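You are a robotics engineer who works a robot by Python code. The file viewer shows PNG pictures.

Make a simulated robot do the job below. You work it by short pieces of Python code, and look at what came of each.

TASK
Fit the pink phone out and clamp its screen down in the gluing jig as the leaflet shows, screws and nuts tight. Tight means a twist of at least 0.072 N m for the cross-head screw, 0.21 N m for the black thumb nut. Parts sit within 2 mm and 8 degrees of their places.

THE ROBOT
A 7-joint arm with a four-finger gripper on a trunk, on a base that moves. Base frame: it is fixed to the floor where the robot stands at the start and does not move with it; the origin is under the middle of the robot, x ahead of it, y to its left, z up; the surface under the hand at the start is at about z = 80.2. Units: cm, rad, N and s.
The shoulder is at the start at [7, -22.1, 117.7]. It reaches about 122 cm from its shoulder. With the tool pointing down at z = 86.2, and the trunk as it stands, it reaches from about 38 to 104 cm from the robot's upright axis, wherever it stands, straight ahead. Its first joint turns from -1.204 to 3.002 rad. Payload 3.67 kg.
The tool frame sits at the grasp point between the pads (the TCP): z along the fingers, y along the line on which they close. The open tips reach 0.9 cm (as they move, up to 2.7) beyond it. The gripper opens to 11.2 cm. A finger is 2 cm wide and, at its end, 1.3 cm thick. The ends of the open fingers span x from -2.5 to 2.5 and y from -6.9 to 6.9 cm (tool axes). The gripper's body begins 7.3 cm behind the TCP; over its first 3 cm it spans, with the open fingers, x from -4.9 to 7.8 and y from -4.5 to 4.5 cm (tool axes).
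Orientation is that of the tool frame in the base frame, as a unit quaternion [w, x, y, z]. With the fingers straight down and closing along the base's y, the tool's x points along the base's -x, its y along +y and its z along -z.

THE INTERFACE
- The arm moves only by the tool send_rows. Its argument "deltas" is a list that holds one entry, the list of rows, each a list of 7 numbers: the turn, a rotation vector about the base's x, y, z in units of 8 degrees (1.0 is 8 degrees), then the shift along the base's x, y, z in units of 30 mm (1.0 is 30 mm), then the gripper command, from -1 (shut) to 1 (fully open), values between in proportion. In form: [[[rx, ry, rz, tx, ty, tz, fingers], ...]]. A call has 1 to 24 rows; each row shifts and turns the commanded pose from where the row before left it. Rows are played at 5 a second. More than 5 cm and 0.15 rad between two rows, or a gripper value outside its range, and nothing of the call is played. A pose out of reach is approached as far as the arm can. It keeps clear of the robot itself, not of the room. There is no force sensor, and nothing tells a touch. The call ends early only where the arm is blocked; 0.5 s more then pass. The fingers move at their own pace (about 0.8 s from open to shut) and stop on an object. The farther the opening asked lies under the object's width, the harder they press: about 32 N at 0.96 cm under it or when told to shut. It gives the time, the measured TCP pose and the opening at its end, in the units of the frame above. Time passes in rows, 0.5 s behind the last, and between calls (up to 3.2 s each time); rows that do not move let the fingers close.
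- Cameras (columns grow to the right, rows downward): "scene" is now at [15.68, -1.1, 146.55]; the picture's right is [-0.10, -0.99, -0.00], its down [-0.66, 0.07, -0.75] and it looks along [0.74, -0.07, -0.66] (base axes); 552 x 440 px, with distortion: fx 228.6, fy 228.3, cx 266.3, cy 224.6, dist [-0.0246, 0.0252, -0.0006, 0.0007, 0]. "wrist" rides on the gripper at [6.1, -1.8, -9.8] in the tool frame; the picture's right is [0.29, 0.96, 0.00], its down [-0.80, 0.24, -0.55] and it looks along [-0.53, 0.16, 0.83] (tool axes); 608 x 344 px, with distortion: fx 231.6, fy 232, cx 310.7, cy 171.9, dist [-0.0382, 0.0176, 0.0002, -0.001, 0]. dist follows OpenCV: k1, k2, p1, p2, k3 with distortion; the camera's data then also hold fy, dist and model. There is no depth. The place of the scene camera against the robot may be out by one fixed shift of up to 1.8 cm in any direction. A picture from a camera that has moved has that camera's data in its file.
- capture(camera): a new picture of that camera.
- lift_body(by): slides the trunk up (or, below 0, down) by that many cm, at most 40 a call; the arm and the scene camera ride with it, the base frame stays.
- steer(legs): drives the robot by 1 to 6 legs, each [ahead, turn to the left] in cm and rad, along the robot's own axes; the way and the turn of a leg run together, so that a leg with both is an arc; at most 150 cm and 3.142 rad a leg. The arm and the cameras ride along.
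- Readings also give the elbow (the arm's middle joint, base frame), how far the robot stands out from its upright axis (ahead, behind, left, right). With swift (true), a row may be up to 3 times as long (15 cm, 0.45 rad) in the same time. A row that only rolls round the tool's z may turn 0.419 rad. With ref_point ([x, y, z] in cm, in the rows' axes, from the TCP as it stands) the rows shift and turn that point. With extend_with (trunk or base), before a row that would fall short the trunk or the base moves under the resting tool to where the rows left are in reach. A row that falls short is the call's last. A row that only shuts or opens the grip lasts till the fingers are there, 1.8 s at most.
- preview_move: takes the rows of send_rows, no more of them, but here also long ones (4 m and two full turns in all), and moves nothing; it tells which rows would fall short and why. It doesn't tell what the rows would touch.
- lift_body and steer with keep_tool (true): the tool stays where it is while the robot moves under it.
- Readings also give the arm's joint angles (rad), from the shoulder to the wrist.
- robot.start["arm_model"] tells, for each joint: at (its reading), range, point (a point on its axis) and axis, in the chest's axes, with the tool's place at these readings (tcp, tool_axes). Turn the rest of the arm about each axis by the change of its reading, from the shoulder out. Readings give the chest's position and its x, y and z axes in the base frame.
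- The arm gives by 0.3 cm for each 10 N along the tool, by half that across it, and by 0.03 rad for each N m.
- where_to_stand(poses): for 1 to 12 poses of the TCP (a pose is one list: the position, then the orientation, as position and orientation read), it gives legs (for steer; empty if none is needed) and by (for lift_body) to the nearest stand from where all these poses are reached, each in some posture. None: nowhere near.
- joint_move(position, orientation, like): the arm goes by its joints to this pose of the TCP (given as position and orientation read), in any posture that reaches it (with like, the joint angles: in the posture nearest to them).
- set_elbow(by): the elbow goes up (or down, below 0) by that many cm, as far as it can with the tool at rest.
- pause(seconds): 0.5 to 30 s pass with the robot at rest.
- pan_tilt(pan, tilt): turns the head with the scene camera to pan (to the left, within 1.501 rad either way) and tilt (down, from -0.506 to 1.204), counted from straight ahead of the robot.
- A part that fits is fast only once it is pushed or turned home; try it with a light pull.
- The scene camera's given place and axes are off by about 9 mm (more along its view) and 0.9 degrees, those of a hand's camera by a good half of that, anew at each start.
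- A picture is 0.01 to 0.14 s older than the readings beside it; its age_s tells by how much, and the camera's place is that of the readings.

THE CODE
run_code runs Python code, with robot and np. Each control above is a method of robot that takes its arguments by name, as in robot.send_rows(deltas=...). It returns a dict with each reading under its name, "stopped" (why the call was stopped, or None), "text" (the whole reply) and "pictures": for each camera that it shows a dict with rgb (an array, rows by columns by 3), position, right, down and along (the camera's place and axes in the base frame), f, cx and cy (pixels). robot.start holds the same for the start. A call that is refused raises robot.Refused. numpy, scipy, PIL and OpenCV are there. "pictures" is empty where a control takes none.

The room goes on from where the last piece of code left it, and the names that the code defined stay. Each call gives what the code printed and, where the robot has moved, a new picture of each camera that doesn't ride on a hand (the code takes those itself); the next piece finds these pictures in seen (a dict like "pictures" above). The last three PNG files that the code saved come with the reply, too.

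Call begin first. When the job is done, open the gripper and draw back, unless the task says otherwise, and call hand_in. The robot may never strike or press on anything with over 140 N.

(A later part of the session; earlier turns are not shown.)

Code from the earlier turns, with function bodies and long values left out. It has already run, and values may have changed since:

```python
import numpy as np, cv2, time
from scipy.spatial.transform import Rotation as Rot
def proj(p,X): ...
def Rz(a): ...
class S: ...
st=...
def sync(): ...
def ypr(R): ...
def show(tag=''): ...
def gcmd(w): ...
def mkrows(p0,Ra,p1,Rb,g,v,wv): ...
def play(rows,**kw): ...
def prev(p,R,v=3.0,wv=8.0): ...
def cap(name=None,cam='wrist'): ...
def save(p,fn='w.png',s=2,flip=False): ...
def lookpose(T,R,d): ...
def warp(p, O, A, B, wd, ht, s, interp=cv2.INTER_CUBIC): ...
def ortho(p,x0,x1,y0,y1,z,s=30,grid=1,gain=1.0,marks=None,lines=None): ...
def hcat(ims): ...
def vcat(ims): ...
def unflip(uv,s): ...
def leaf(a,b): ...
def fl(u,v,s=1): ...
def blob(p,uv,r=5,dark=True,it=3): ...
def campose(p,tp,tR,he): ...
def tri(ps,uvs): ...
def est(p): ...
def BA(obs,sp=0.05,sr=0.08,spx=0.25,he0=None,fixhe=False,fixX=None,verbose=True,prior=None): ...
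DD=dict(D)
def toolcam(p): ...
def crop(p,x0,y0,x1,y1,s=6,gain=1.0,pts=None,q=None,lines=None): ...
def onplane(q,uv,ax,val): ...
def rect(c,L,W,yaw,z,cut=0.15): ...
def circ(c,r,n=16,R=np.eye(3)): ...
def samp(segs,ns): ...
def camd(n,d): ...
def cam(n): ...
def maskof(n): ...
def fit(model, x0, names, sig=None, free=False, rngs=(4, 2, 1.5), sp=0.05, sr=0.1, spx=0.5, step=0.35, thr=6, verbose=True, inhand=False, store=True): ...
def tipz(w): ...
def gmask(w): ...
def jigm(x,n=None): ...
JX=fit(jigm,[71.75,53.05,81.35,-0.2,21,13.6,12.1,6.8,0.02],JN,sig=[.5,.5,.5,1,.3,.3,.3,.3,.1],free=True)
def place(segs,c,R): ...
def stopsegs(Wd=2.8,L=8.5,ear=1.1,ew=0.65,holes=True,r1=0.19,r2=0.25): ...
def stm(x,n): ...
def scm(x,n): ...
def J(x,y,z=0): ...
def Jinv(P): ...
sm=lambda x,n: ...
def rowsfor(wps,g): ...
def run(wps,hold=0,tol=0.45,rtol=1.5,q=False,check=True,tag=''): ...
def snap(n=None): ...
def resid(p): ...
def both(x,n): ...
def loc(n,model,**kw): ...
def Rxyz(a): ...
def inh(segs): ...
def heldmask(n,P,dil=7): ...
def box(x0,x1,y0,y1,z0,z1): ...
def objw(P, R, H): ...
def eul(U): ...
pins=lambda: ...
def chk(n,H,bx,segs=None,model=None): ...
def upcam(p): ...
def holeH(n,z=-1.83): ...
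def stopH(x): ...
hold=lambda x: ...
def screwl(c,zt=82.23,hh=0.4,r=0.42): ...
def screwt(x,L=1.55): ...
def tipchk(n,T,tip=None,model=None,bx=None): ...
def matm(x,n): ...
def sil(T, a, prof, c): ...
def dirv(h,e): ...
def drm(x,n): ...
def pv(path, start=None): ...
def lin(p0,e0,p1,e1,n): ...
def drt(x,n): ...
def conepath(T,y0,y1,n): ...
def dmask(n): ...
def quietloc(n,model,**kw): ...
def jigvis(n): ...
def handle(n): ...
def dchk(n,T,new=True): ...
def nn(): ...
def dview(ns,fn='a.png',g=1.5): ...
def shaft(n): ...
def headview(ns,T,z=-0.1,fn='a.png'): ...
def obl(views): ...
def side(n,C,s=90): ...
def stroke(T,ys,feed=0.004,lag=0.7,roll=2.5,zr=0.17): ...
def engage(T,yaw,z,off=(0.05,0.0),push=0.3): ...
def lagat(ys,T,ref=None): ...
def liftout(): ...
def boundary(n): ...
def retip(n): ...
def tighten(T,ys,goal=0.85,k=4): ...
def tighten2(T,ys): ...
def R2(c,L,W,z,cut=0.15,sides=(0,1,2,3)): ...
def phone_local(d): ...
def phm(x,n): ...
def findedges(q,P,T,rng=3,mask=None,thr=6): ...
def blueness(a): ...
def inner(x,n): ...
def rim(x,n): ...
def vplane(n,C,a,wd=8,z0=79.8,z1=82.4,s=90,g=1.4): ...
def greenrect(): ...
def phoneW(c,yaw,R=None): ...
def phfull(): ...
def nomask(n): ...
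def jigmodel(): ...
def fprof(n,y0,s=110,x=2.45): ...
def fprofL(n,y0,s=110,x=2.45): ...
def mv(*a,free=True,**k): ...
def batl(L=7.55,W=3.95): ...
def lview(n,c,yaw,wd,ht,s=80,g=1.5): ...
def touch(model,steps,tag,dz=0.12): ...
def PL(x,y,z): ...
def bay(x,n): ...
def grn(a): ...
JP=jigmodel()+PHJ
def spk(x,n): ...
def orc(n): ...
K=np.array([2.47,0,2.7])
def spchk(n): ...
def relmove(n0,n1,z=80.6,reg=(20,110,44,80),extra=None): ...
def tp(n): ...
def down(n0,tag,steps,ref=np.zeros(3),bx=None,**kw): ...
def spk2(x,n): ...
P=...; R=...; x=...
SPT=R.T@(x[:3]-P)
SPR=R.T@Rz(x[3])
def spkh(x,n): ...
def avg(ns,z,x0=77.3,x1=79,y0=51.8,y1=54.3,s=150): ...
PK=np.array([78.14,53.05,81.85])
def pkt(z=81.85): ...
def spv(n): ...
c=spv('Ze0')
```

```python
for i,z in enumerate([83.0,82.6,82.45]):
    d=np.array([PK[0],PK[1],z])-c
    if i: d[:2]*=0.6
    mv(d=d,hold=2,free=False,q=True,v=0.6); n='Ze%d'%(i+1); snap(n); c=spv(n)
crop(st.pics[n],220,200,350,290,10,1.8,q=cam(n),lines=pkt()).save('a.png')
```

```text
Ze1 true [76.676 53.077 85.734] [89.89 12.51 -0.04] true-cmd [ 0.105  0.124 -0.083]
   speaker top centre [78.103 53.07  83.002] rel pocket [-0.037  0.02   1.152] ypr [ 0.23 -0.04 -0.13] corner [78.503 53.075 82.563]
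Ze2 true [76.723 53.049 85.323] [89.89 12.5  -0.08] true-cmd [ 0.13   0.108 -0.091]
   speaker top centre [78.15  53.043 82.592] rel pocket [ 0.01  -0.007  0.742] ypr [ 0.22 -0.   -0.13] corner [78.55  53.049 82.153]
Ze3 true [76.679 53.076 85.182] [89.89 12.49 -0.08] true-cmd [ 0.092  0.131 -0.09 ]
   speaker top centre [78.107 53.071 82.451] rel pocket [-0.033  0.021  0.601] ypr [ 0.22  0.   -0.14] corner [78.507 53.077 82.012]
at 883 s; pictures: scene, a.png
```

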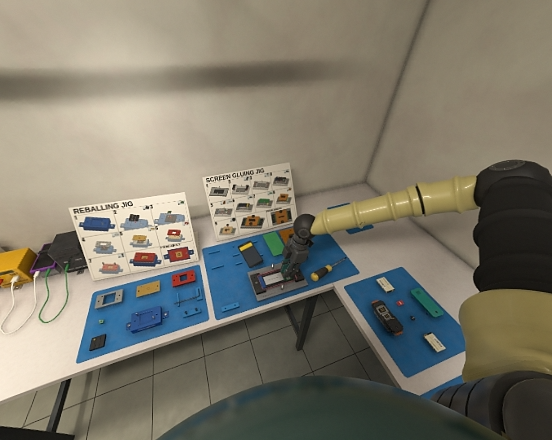

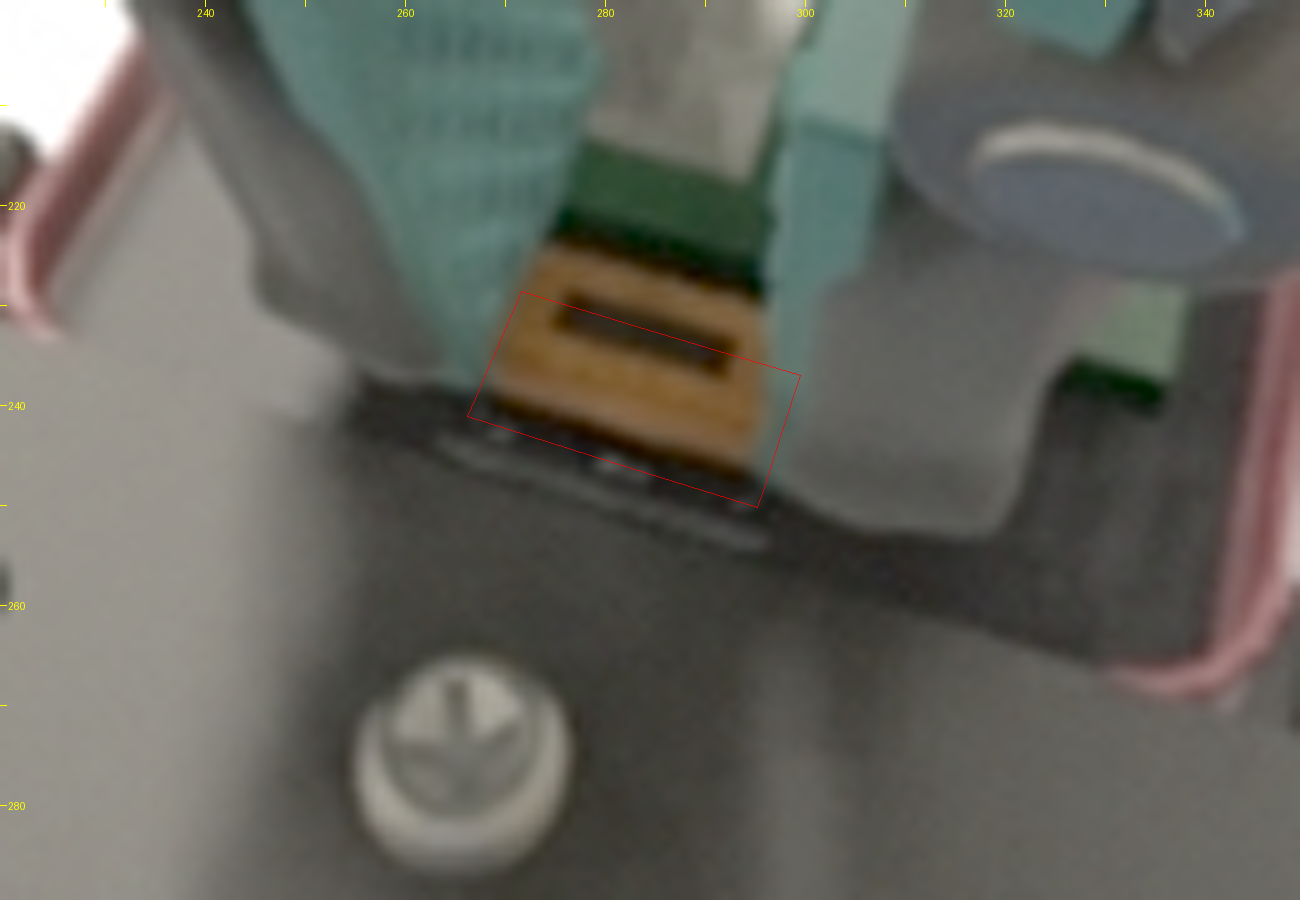

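```python
for i in range(4):
    d=np.r_[(PK-c)[:2]*0.5,-0.1]
    mv(d=d,hold=1,free=False,q=True,v=0.6); n='Zf%d'%i; snap(n); c0=c; c=spv(n)
    if st.pics[n]['ep'][2]+DD[n][2]-st.cp[2]>0.02: break
crop(st.pics[n],220,200,350,290,10,1.8,q=cam(n),lines=pkt()).save('a.png')
```

```text
Zf0 true [76.711 53.077 85.11 ] [89.91 12.56 -0.12] true-cmd [ 0.107  0.143 -0.062]
   speaker top centre [78.135 53.074 82.377] rel pocket [-0.005  0.024  0.527] ypr [ 0.23  0.04 -0.07] corner [78.535 53.08  81.938]
Zf1 true [76.715 53.034 85.048] [89.86 12.53 -0.15] true-cmd [ 0.109  0.111 -0.024]
   speaker top centre [78.14  53.03  82.316] rel pocket [ 0.    -0.02   0.466] ypr [ 0.18  0.06 -0.1 ] corner [78.54  53.036 81.877]
Zf2 true [76.703 53.018 85.016] [89.83 12.41 -0.11] true-cmd [0.096 0.085 0.043]
   speaker top centre [78.134 53.012 82.286] rel pocket [-0.006 -0.038  0.436] ypr [ 0.15  0.03 -0.23] corner [78.535 53.017 81.848]
at 884 s; pictures: scene, a.png
```

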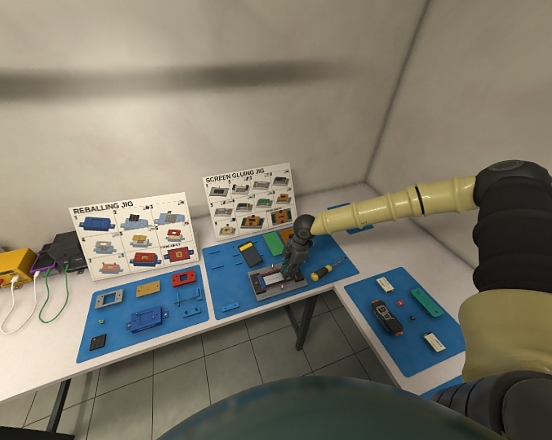

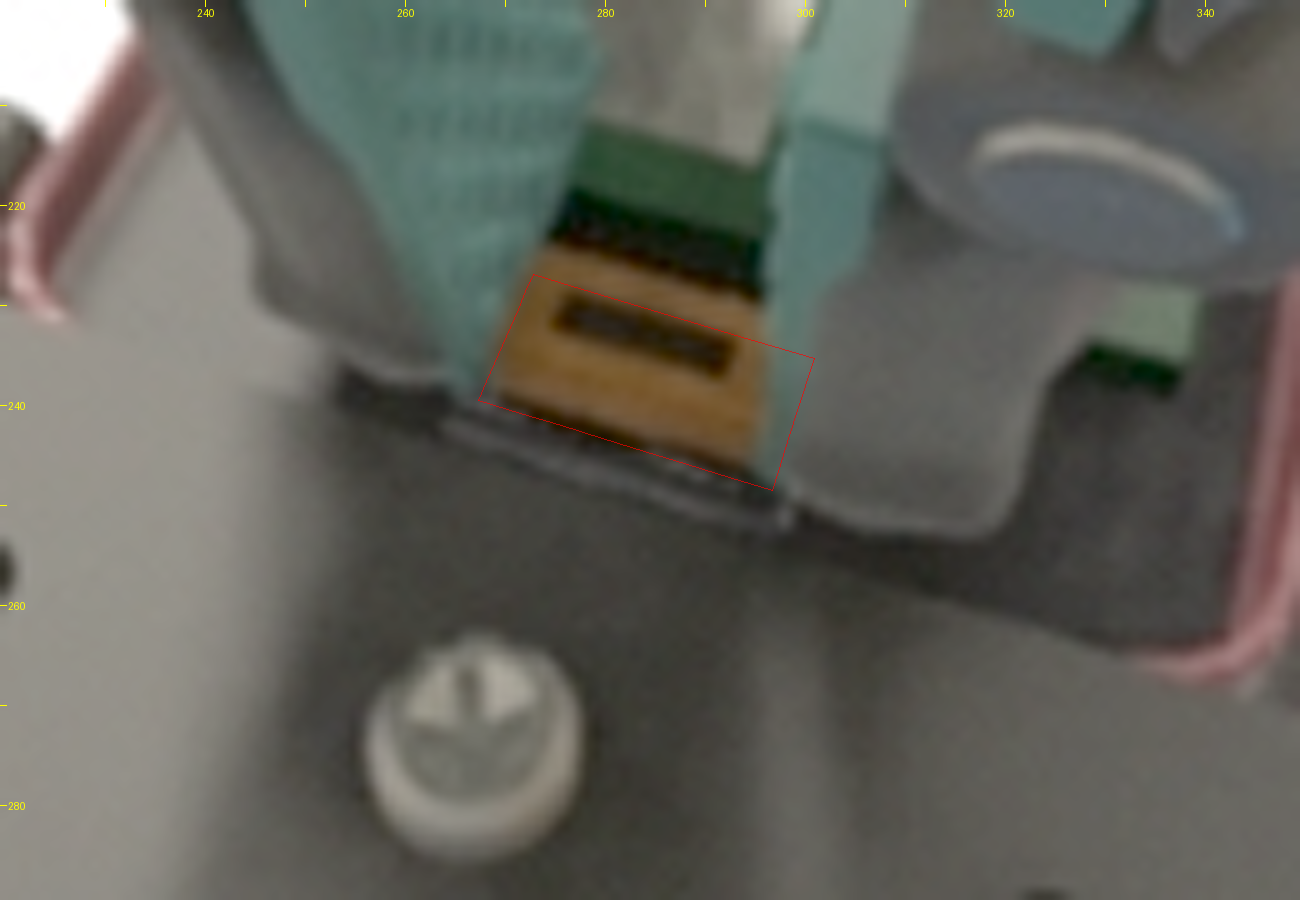

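```python
mv(d=(0,0.02,0.1),hold=1,free=False,q=True); snap('Zg0'); c=spv('Zg0')
mv(w=1.85,hold=3,free=False); snap('Zg1')
mv(d=(0,0,1.0),v=0.5,hold=1,free=False); snap('Zg2'); loc('Zg2',JP,verbose=False)
hcat([crop(st.pics[n],240,205,330,275,7,1.6) for n in ['Zg0','Zg1','Zg2']]).save('a.png')
```

```text
Zg0 true [76.688 53.03  85.032] [89.83 12.5  -0.18] true-cmd [ 0.082  0.077 -0.041]
   speaker top centre [78.115 53.027 82.3  ] rel pocket [-0.025 -0.023  0.45 ] ypr [ 0.14  0.1  -0.13] corner [78.515 53.033 81.861]
 p [76.641 52.841 85.05 ] err [ 0.035 -0.112 -0.022] ypr [89.9 12.3 -0.5] rerr [ 0.5   0.31 -0.21] w 1.84 j [1.63 1.03 0.96 1.97 1.51 0.87 2.48] t 885.9 
 p [76.684 52.831 86.09 ] err [ 0.078 -0.121  0.018] ypr [89.9 12.3 -0.5] rerr [ 0.5   0.31 -0.21] w 1.84 j [1.65 1.04 0.97 1.98 1.52 0.89 2.48] t 886.6 
Zg2 true [76.718 52.998 85.985] [89.93 12.39 -0.73] true-cmd [ 0.112  0.046 -0.087]
at 887 s; pictures: scene, a.png
```

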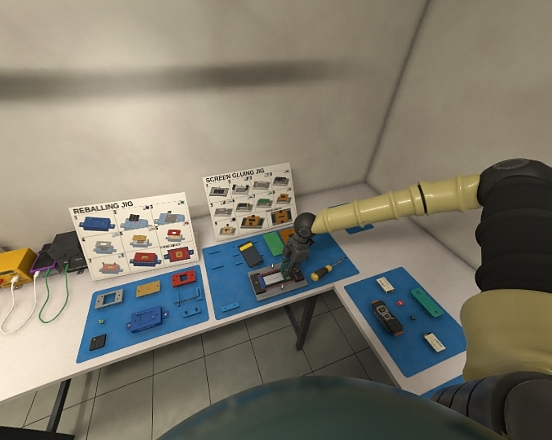

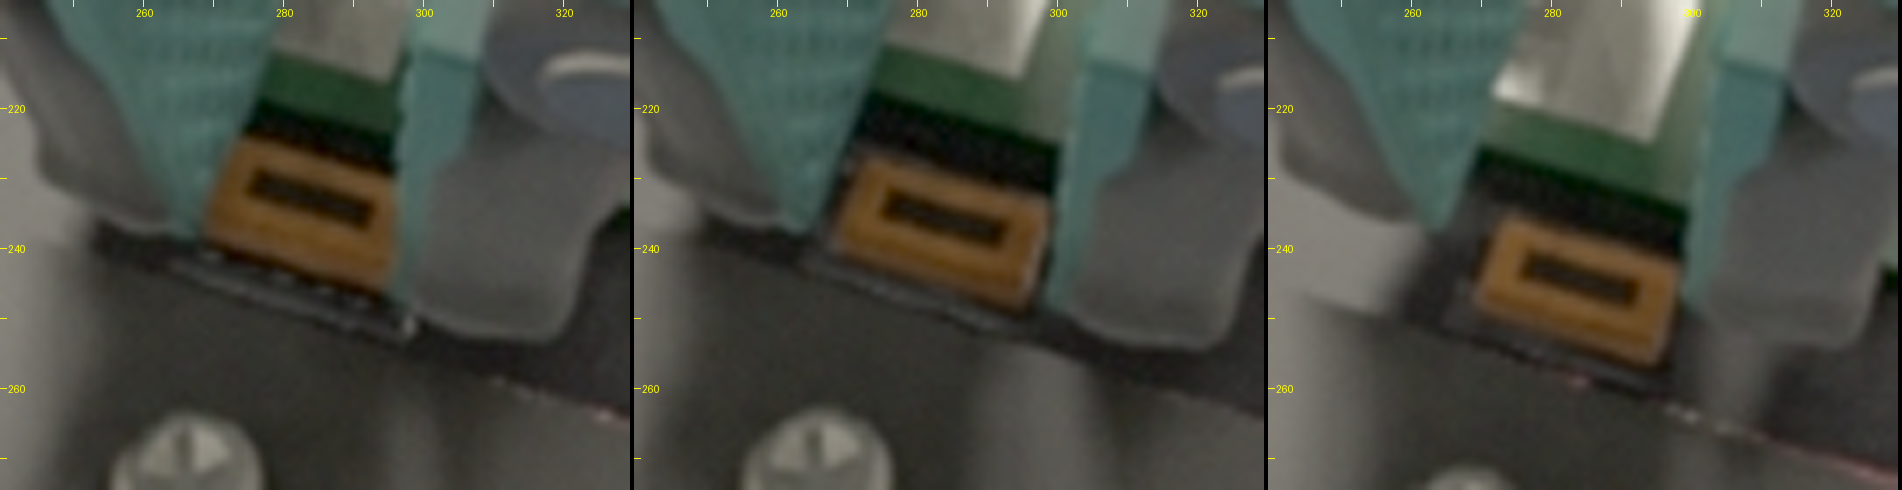

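```python
mv(d=(0,0,1.5),w=4.0,hold=1,q=True)
mv((79,53,87.3),tilt=28,hold=1,q=True); snap('Zh0')
mv((73,53.5,86.8),tilt=-8,hold=1,q=True); snap('Zh1')
mv((77,53,89),tilt=0,q=True)
mv((78,54,88.0),yaw=-180,tilt=25,hold=1,q=True); snap('Zh2')
mv((77,53,89),tilt=0,q=True)
mv((76.5,53,88.0),yaw=-90,tilt=20,hold=1,q=True); snap('Zh3')
mv((77,53,89),tilt=0,q=True)
mv((78,52,88.0),yaw=0,tilt=25,hold=1,q=True); snap('Zh4')
names=['Zg2','Zh0','Zh1','Zh2','Zh3','Zh4']
for n in names[1:]: loc(n,JP,verbose=False)
ims=[]
for n in names:
    u,v=(np.array([607,343])-proj(cam(n),PK)[0]).astype(int)
    ims.append(crop(st.pics[n],u-30,v-25,u+30,v+25,10,1.6))
vcat([hcat(ims[:3]),hcat(ims[3:])]).save('a.png')
def spk3(x,n): return place(rect((0,0),0.70,1.48,0,0,0.1)+rect((0,0),0.28,0.98,0,0,0.08),x[:3],Rxyz(x[3:6]))
for n in names: nomask(n)
x=fit(spk3,[78.14,53.03,82.05,0,0,0],names,sig=[1,1,1,10,20,20],rngs=(1.5,1,1),step=0.08,thr=4)
```

```text
Zh0 true [78.985 53.11  87.318] [90.11 28.19 -0.52] true-cmd [-0.     0.126  0.058]
Zh1 true [73.16  53.649 86.863] [89.98 -7.46 -0.26] true-cmd [0.136 0.15  0.071]
Zh2 true [78.106 54.211 88.074] [-179.91   25.25   -0.6 ] true-cmd [0.099 0.19  0.074]
Zh3 true [76.422 53.038 87.928] [-89.92  20.2    0.08] true-cmd [-0.081  0.065 -0.072]
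Zh4 true [78.114 52.031 87.98 ] [ 0.13 25.46 -0.3 ] true-cmd [ 0.098  0.029 -0.038]
fit [78.137 53.063 82.019  1.604  0.131 -0.036] sd [0.002 0.004 0.004 0.387 0.589 0.95 ]
   Zg2 n 65 med 0.19 
   Zh0 n 66 med 0.15 
   Zh1 n 66 med 0.21 
   Zh2 n 66 med 0.08 
   Zh3 n 66 med 0.24 
   Zh4 n 66 med 0.21
at 902 s; pictures: scene, a.png
```

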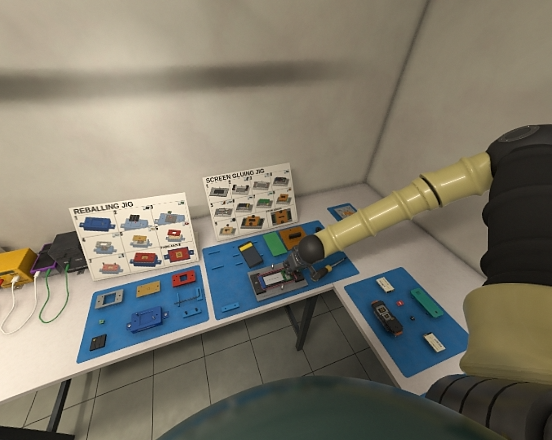

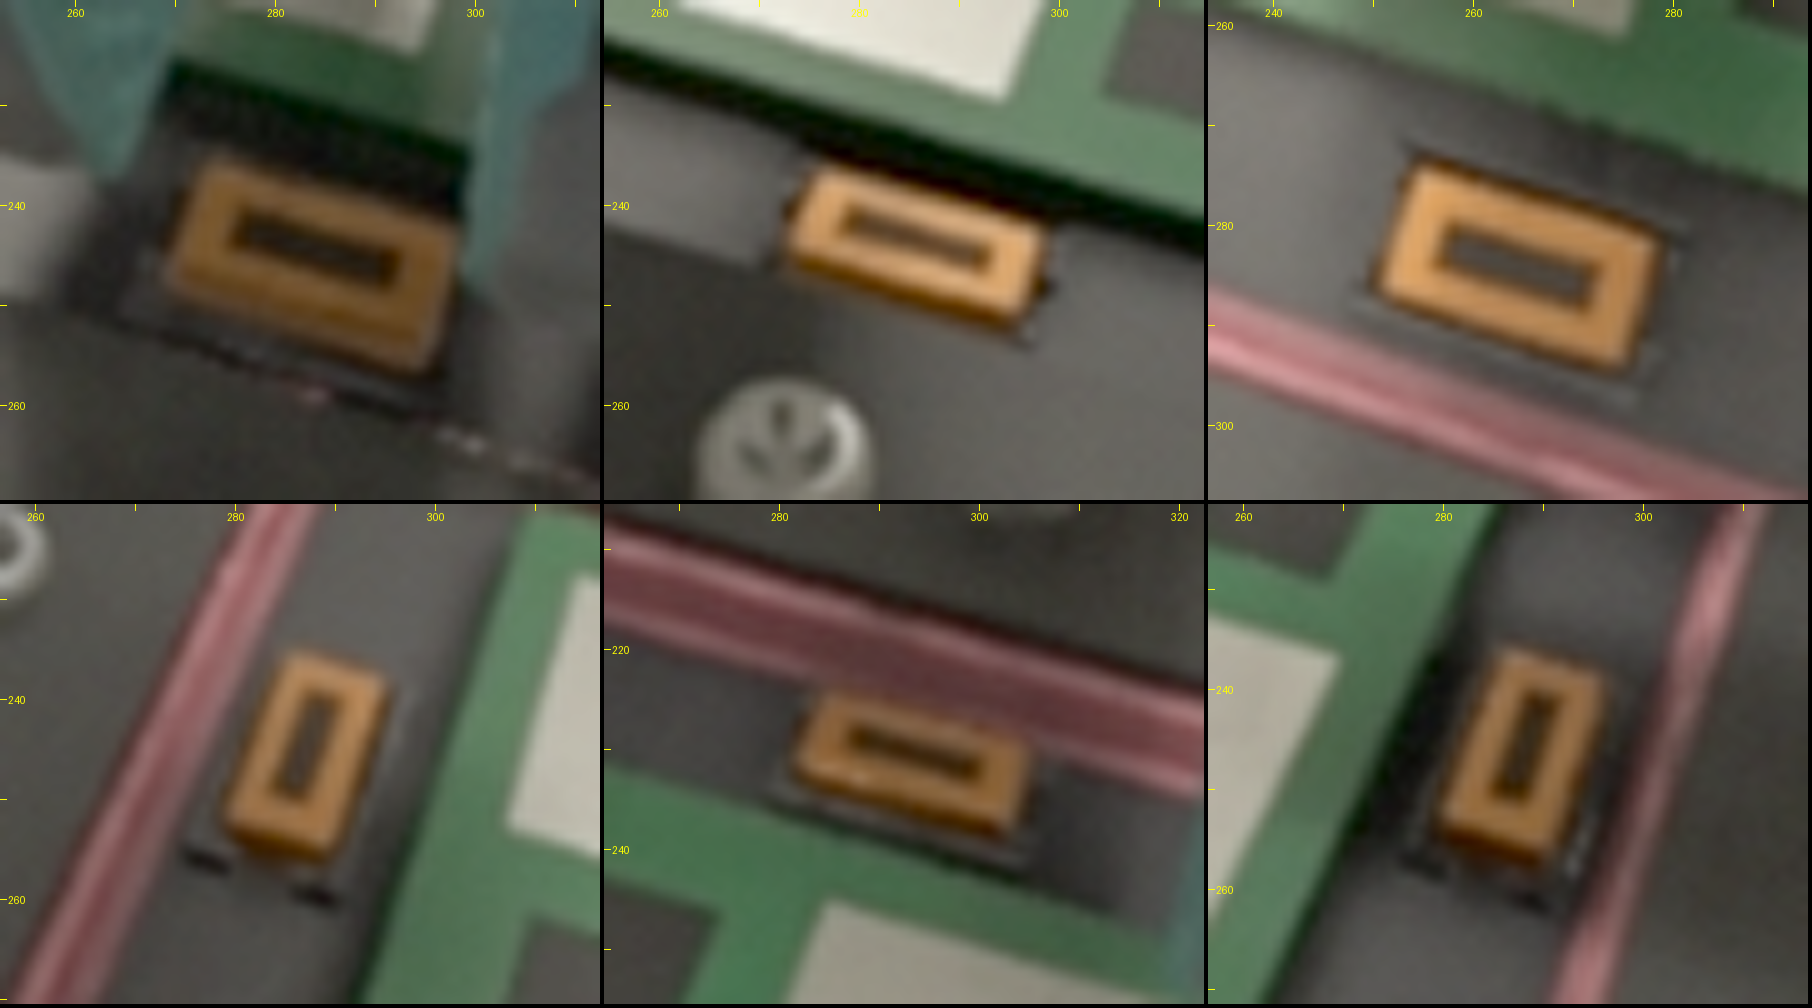

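```python
mv((76,54,92),tilt=0,w=11.2,q=True)
mv((65.5,68,90),yaw=5,tilt=5,hold=1,q=True); snap('a0')
mv((65.5,63,86.5),yaw=5,tilt=35,hold=1,q=True); snap('a1')
mv((65.5,68,91),yaw=0,tilt=0,q=True)
mv((64,70,90),yaw=-85,tilt=0,hold=1,q=True); snap('a2')
mv((62,70,86.5),yaw=-85,tilt=35,hold=1,q=True); snap('a3')
mv((65.5,69,91),tilt=0,q=True)
vcat([hcat([crop(st.pics[n],100,60,500,344,2,1.2) for n in ns]) for ns in (['a0','a1'],['a2','a3'])]).save('a.png')
```

```text
at 915 s; pictures: scene, a.png
```

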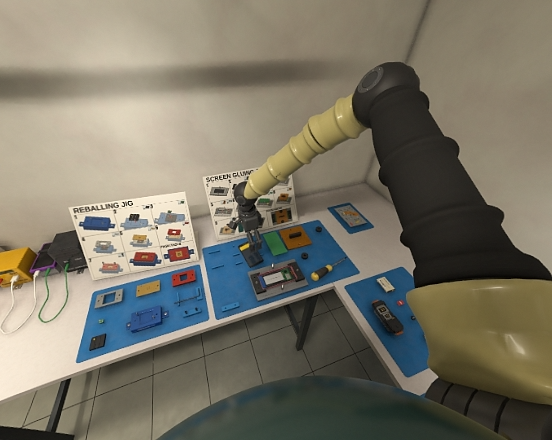

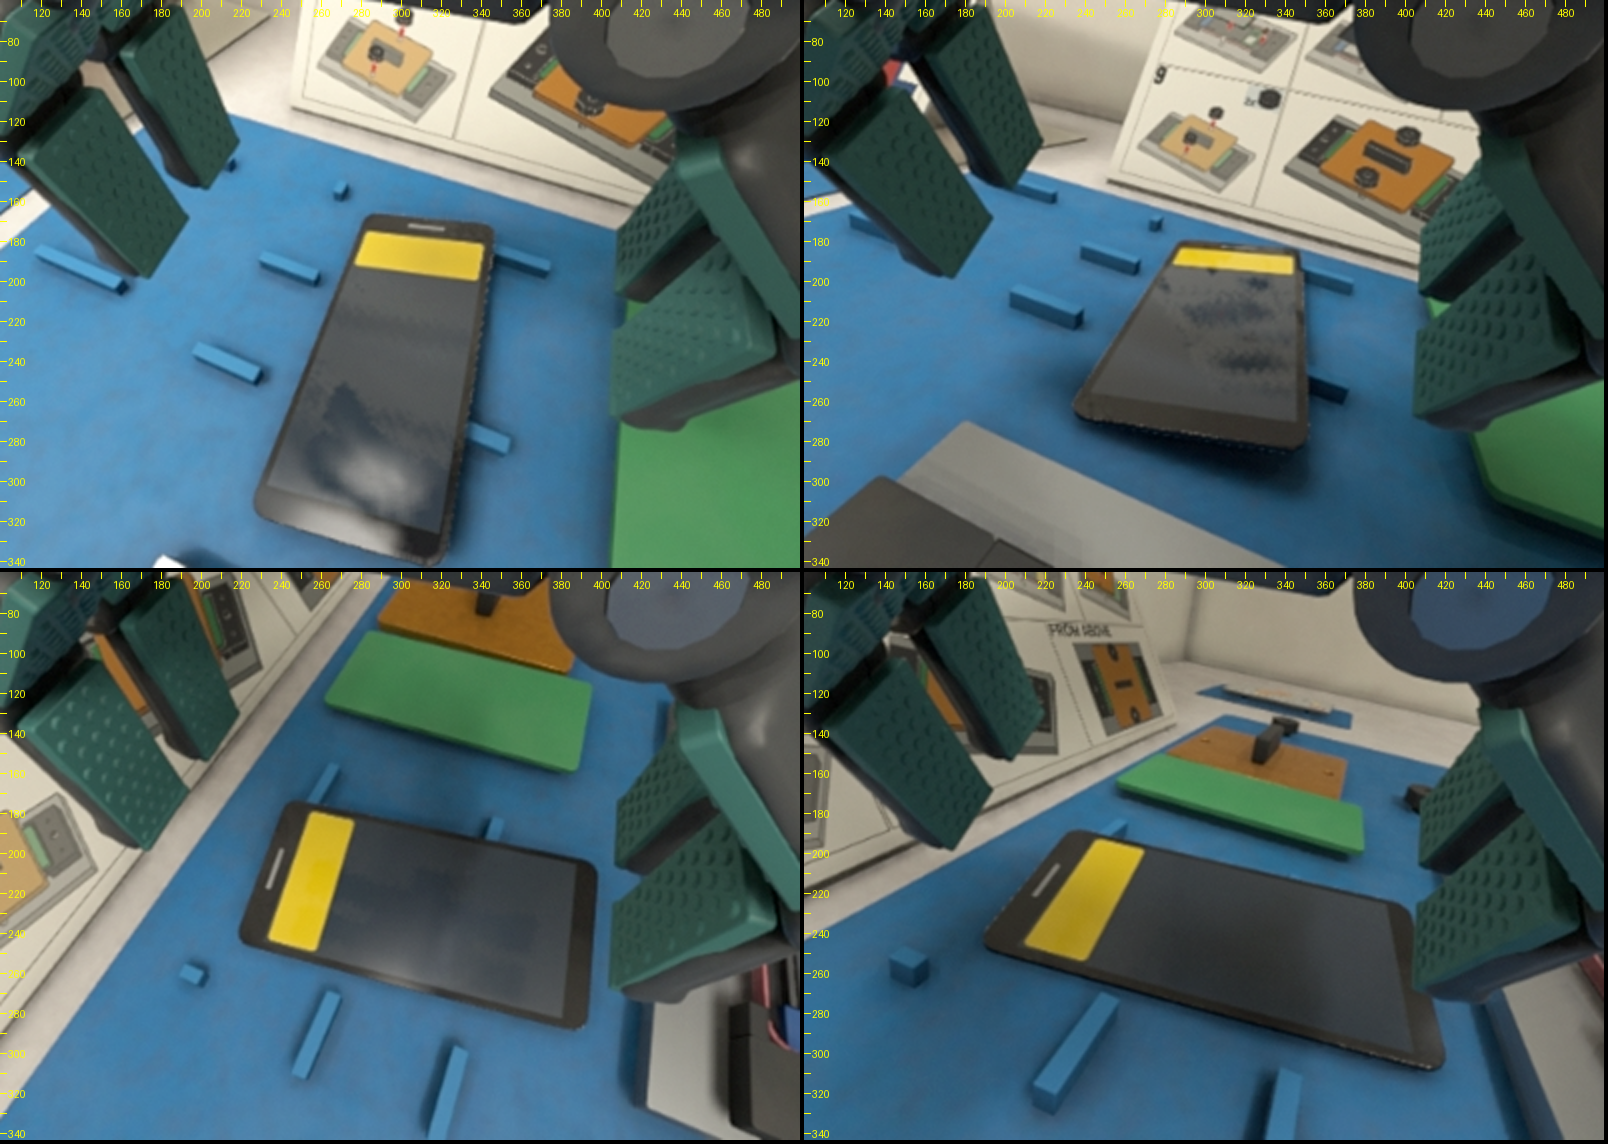

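```python
mv((66,69,91),yaw=-265,q=True)
mv((66,70,89),tilt=0,hold=1,q=True); snap('a4')
mv((70,70,86.8),tilt=40,hold=1,q=True); snap('a5')
mv((66,69,91),tilt=0,q=True)
vcat([crop(st.pics['a5'],140,150,460,320,5,1.5),hcat([crop(st.pics['a1'],225,240,370,300,6,1.6),crop(st.pics['a3'],330,260,440,320,6,1.6)])]).save('a.png')
hcat([ortho(cam(n),60,73,60,79,81,40,1,1.3) for n in ['a0','a2','a4']]).save('b.png')
```

```text
at 925 s; pictures: scene, a.png, b.png
```

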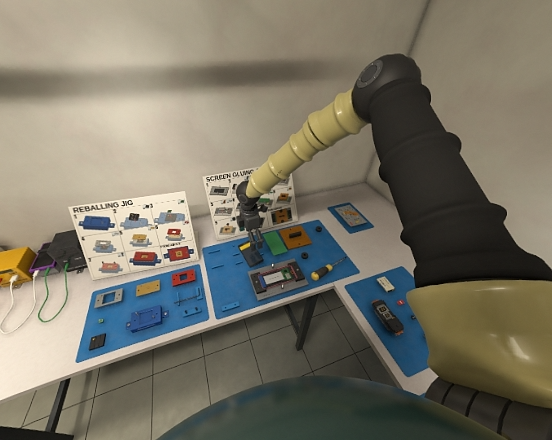

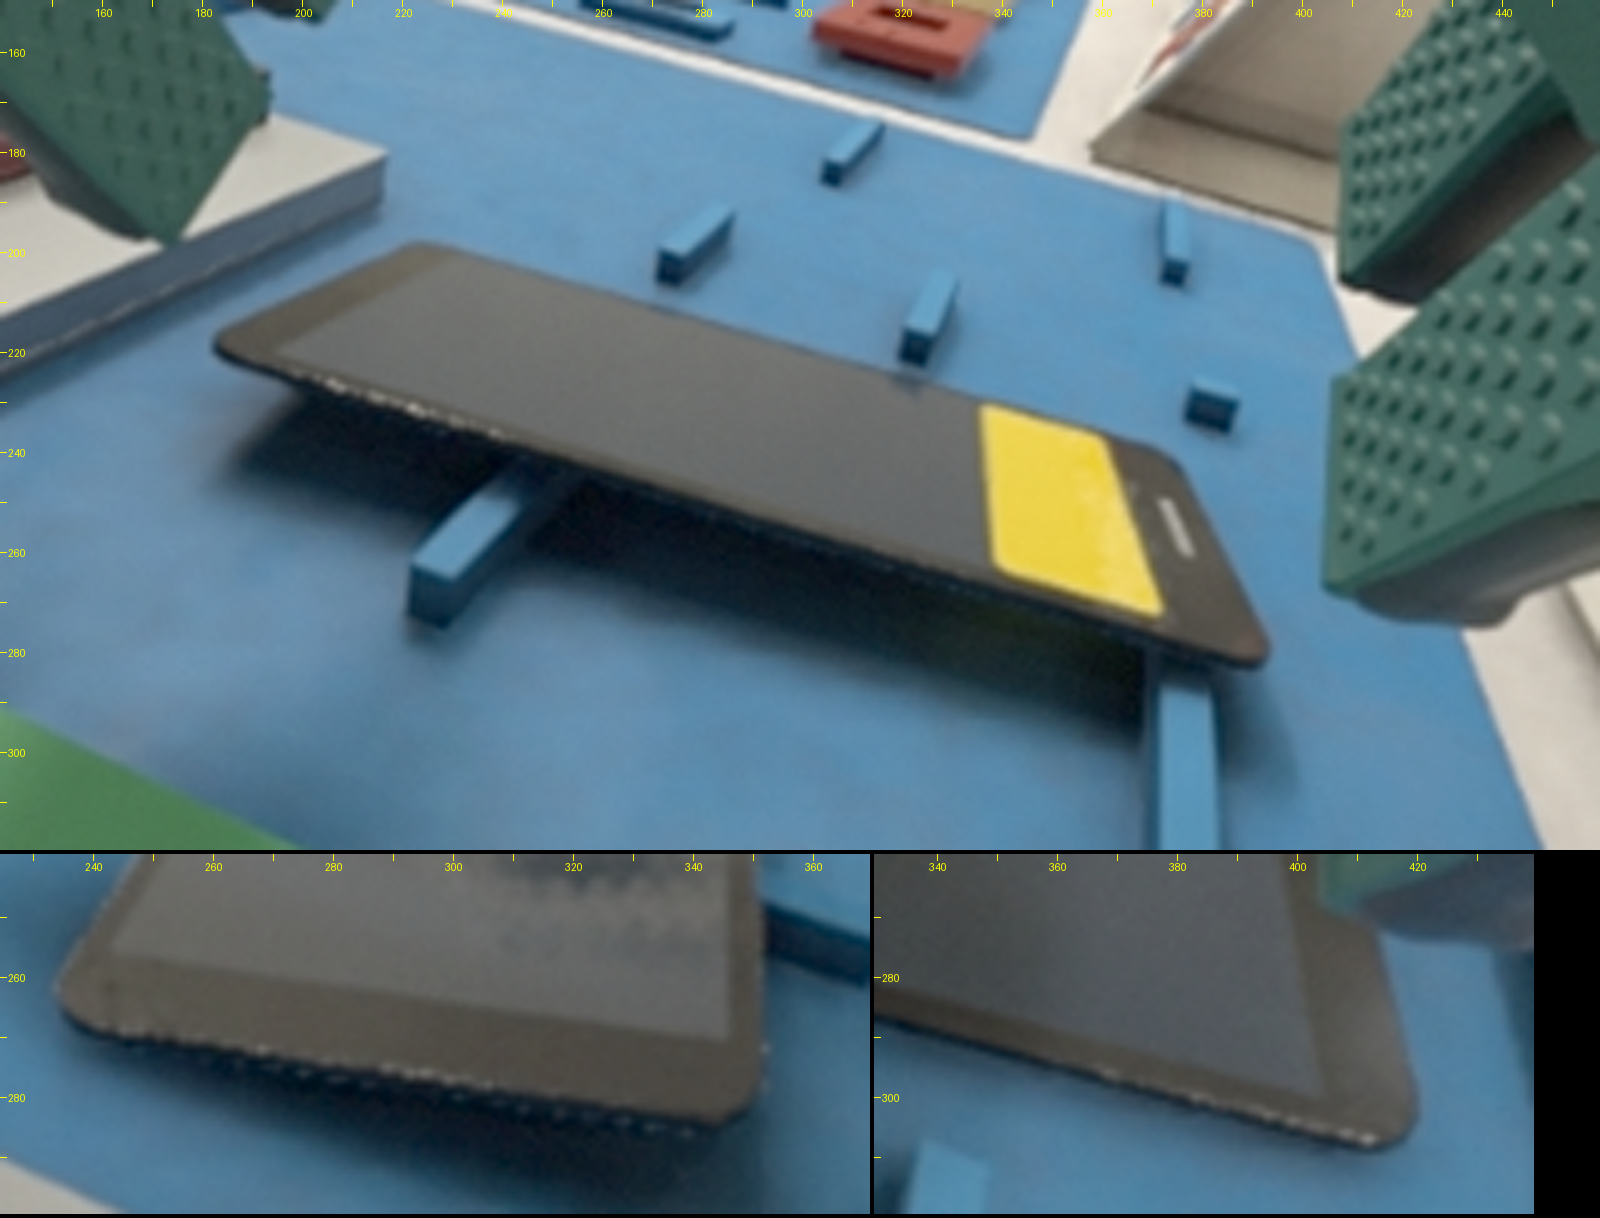

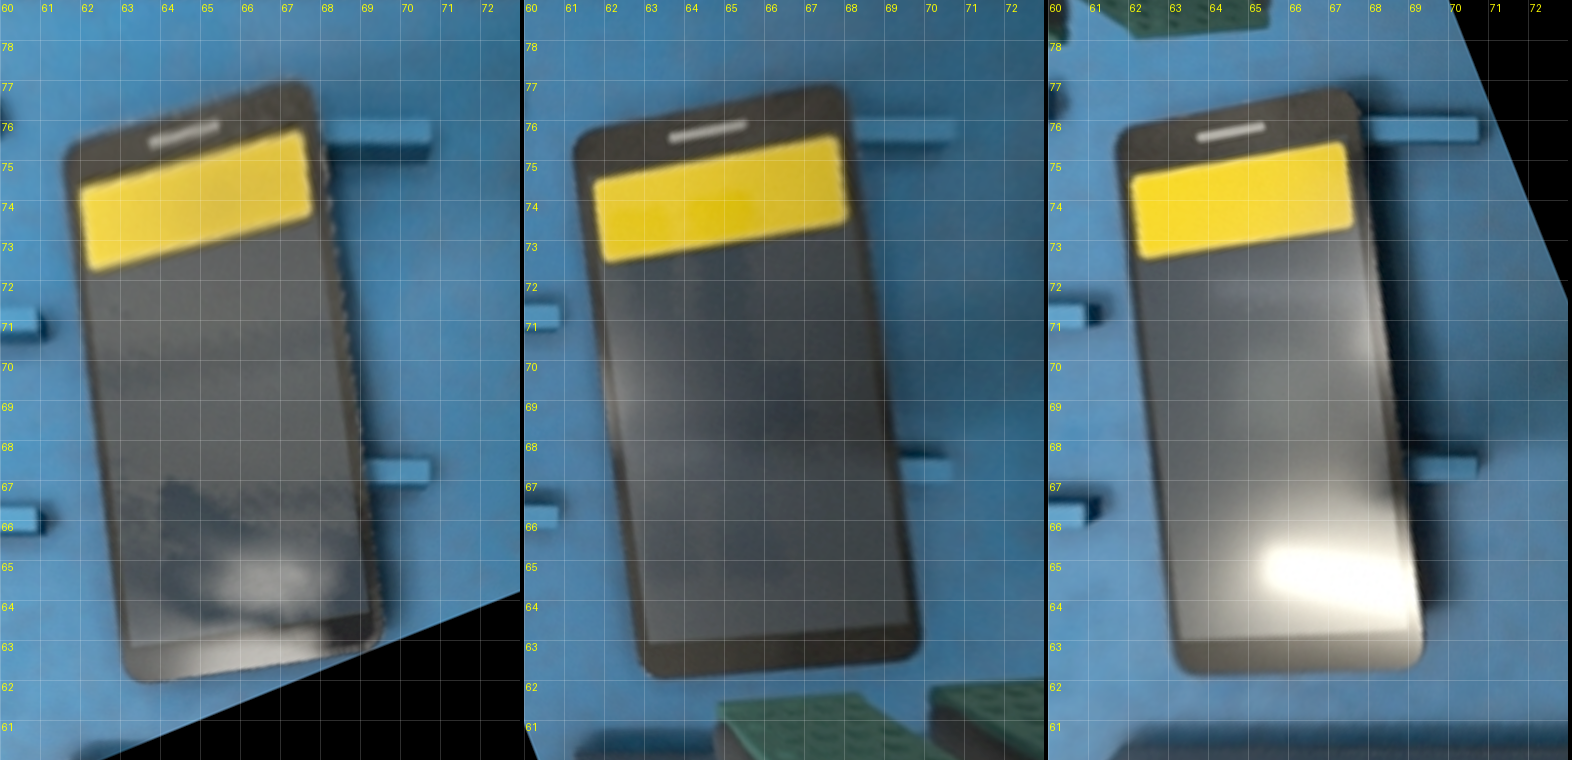

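```python
def scr(D,t=None,sides=(0,1,2,3)):
    # screen frame: x across, y toward the yellow end, z=0 top face ; D=[W,L,yw,y0,y1]
    S=rect((0,0),D[0],D[1],0,0,0.8); S=[S[i] for i in sides]
    S+=rect((0,(D[3]+D[4])/2),D[2],D[4]-D[3],0,0,0.2)
    return S
def scrv(x,D,T,o):
    R=Rxyz(x[3:6]); c=np.array(x[:3]); ol=R.T@(o-c)
    S=rect((0,0),D[0],D[1],0,0,0.8); vis=[ol[1]<-D[1]/2,ol[0]>D[0]/2,ol[1]>D[1]/2,ol[0]<-D[0]/2]
    S=[s-np.array([0,0,T])*v for s,v in zip(S,vis)]
    S+=rect((0,(D[3]+D[4])/2),D[2],D[4]-D[3],0,0,0.2)
    return place(S,c,R)
names=['a0','a1','a2','a3','a4','a5']
x0=[65.55,69.45,81.1,6.5,0,-10,6.5,14.2,5.7,3.6,5.7,0.15]
m=lambda x,n: scrv(x[:6],x[6:11],x[11],cam(n)['position'])
x=fit(m,x0,names,sig=[1,1,1,10,10,10,1,1,1,1,1,0.2],rngs=(6,4,2),thr=5,step=0.3)
x=fit(m,x,names,sig=[1,1,1,10,10,10,1,1,1,1,1,0.2],rngs=(3,2,1.5),thr=5,step=0.3,free=True,sp=0.08,sr=0.15)
SX=x.copy()
vcat([hcat([crop(st.pics[n],150,140,450,344,2,1.4,q=cam(n),lines=m(x,n)) for n in ns]) for ns in (names[:3],names[3:])]).save('a.png')
for sx in (-1,1):
    for sy in (-1,1): print(sx,sy,x[:3]+Rxyz(x[3:6])@np.array([sx*x[6]/2,sy*x[7]/2,0]))
```

```text
fit [ 65.399  69.304  81.088   7.308  -1.301 -10.193   6.743  14.157   5.918   3.619   5.759   0.025] sd [0.003 0.005 0.006 0.037 0.054 0.086 0.007 0.011 0.015 0.008 0.008 0.012]
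   a0 n 149 med 0.27 
   a1 n 155 med 0.26 
   a2 n 144 med 0.20 
   a3 n 146 med 0.89 
   a4 n 159 med 0.14 
   a5 n 152 med 0.67 
fit [ 65.365  69.288  81.083   7.29   -1.328 -10.005   6.743  14.176   5.916   3.621   5.764   0.044] sd [0.034 0.036 0.052 0.074 0.095 0.098 0.021 0.041 0.023 0.012 0.018 0.015]
   a0 n 151 med 0.11 [-0.071 -0.054  0.001  0.11  -0.028  0.02 ]
   a1 n 158 med 0.16 [-0.071 -0.017 -0.032 -0.072 -0.025 -0.012]
   a2 n 151 med 0.09 [-0.038 -0.026 -0.023 -0.078 -0.068  0.096]
   a3 n 146 med 0.06 [0.117 0.029 0.017 0.024 0.12  0.083]
   a4 n 161 med 0.09 [ 0.011 -0.028  0.008 -0.016  0.152 -0.078]
   a5 n 158 med 0.07 [ 0.052  0.096  0.03  -0.    -0.124 -0.092]
-1 -1 [62.972 61.824 80.661]
-1 1 [61.174 75.882 80.333]
1 -1 [69.556 62.694 81.832]
1 1 [67.758 76.751 81.504]
at 925 s; pictures: a.png
```

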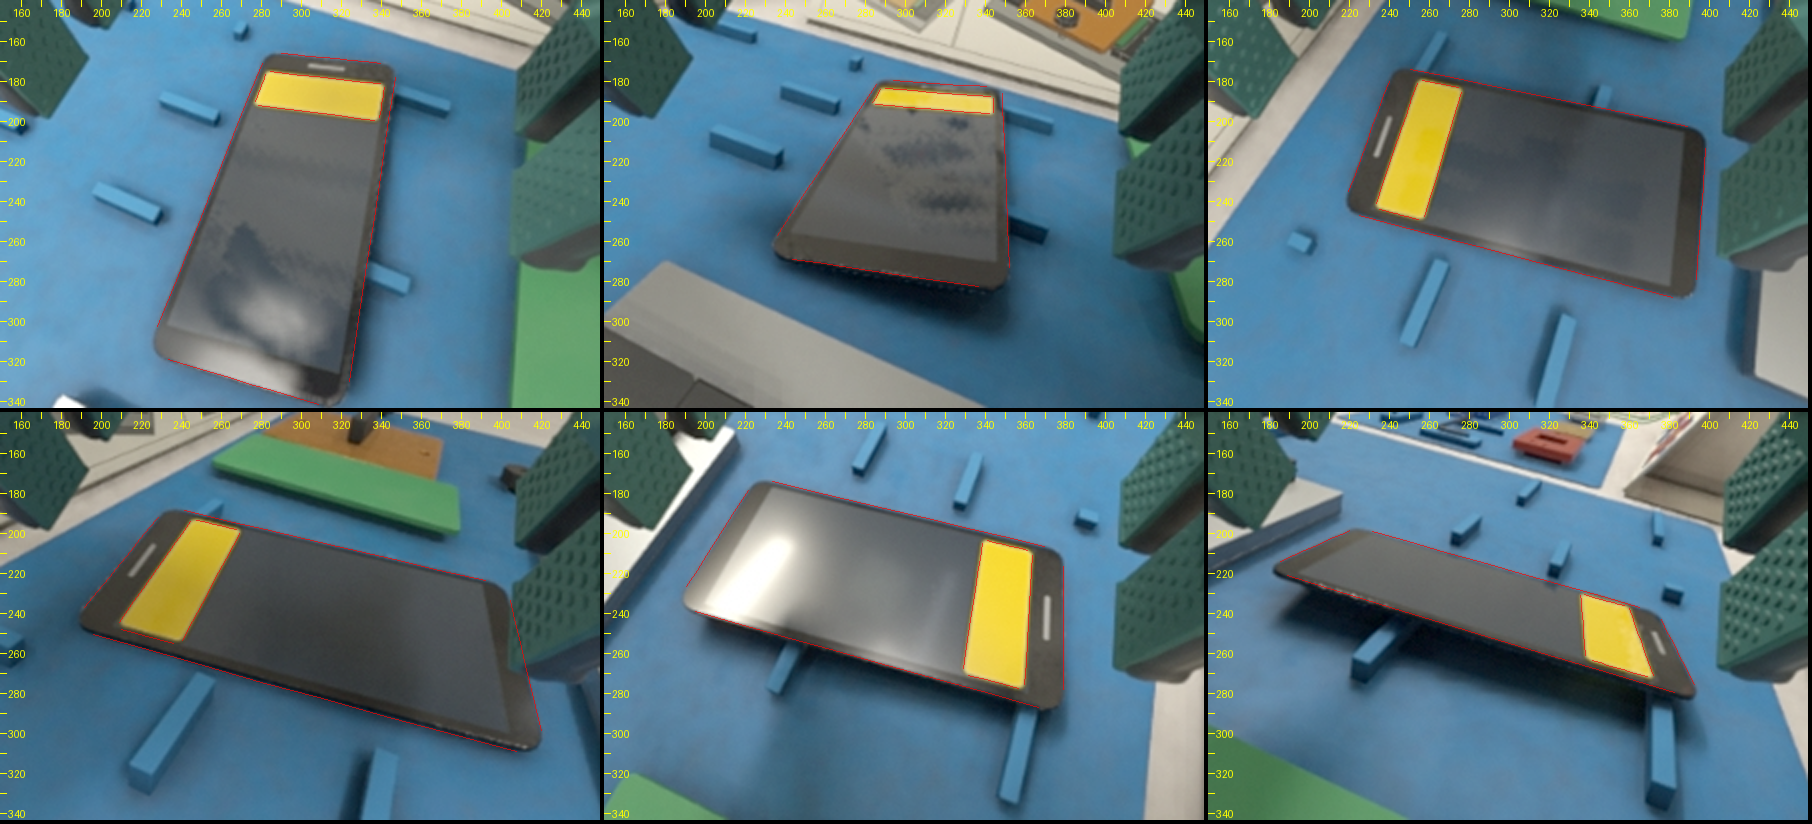

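```python
SD=SX[6:11].copy()
def scrw(x,n): return scrv(x,SD,0.05,cam(n)['position'])
mv((61.7,68.78,84),yaw=-262.7,tilt=15,ref=K,w=1.3,hold=1,q=True)
mv((61.7,68.78,81.6),ref=K,hold=2,v=1,q=True); p=snap('b0')
P,R=loc('b0',scrw(SX[:6],'b0'),rngs=(3,2,1.5)); print(P+R@K)
crop(p,150,150,450,344,4,1.3,q=cam('b0'),lines=scrw(SX[:6],'b0')).save('a.png')
ortho(cam('b0'),57,64,64,73,80.93,80,0.5,1.3).save('b.png')
```

```text
b0 n 64 med 0.09 [-0.017  0.02  -0.086  0.023 -0.001 -0.111]
b0 true [60.121 68.709 84.738] [97.14 15.28 -0.  ] true-cmd [ 0.081  0.123 -0.108]
[61.779 68.917 81.483]
at 927 s; pictures: scene, a.png, b.png
```

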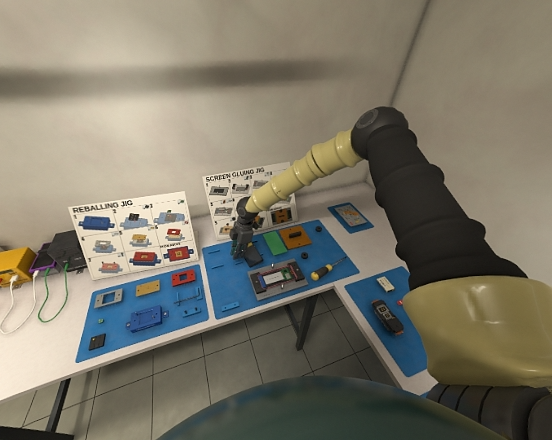

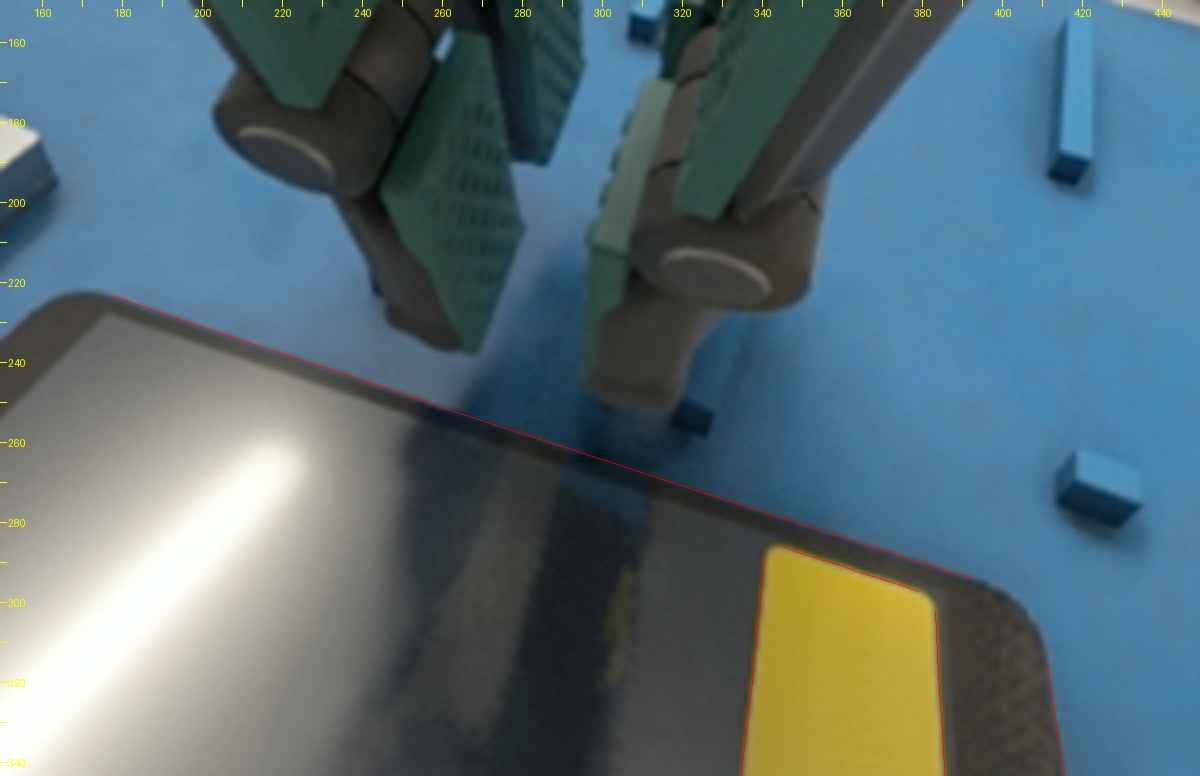

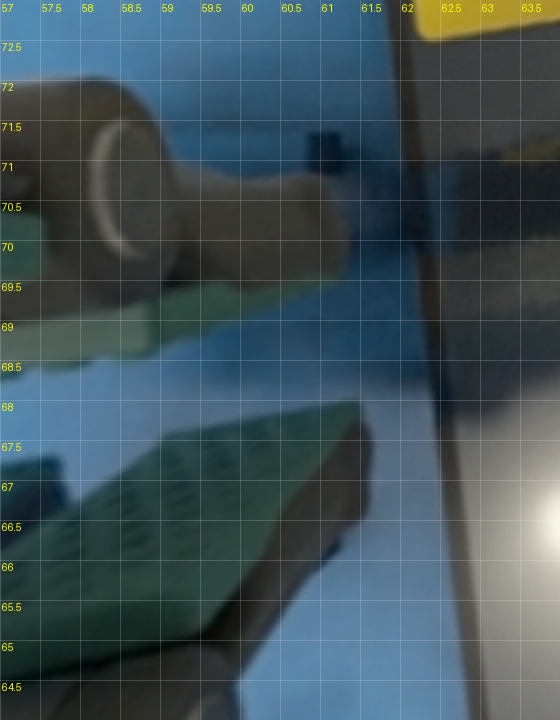

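```python
mv(d=(-0.1,-0.2,-0.3),hold=1,free=False,q=True); snap('b1'); P,R=loc('b1',scrw(SX[:6],'b1'),rngs=(3,2,1.5),verbose=False); print(P+R@K)
last=down('b1','ba',[0.4,0.3,0.2],K,z=80.7)
P,R=quietloc(last,scrw(SX[:6],last),rngs=(3,2,1.5)); print(P+R@K)
crop(st.pics[last],150,150,450,344,4,1.3,q=cam(last),lines=scrw(SX[:6],last)).save('a.png')
```

```text
b1 true [59.968 68.495 84.531] [97.11 15.26 -0.07] true-cmd [ 0.028  0.109 -0.015]
[61.627 68.705 81.276]
ba0 ref [61.653 68.685 80.835] true-cmd [ 0.039  0.084 -0.064] ypr [97.19 15.38 -0.2 ] nf 122 read dz -0.14 w 1.34
ba1 ref [61.687 68.699 80.474] true-cmd [ 0.073  0.099 -0.125] ypr [97.21 15.62 -0.31] nf 125 read dz -0.07 w 1.34
ba2 ref [61.66  68.731 80.278] true-cmd [ 0.047  0.13  -0.121] ypr [97.23 15.71 -0.41] nf 129 read dz 0.01 w 1.34
[61.666 68.75  80.321]
at 929 s; pictures: scene, a.png
```

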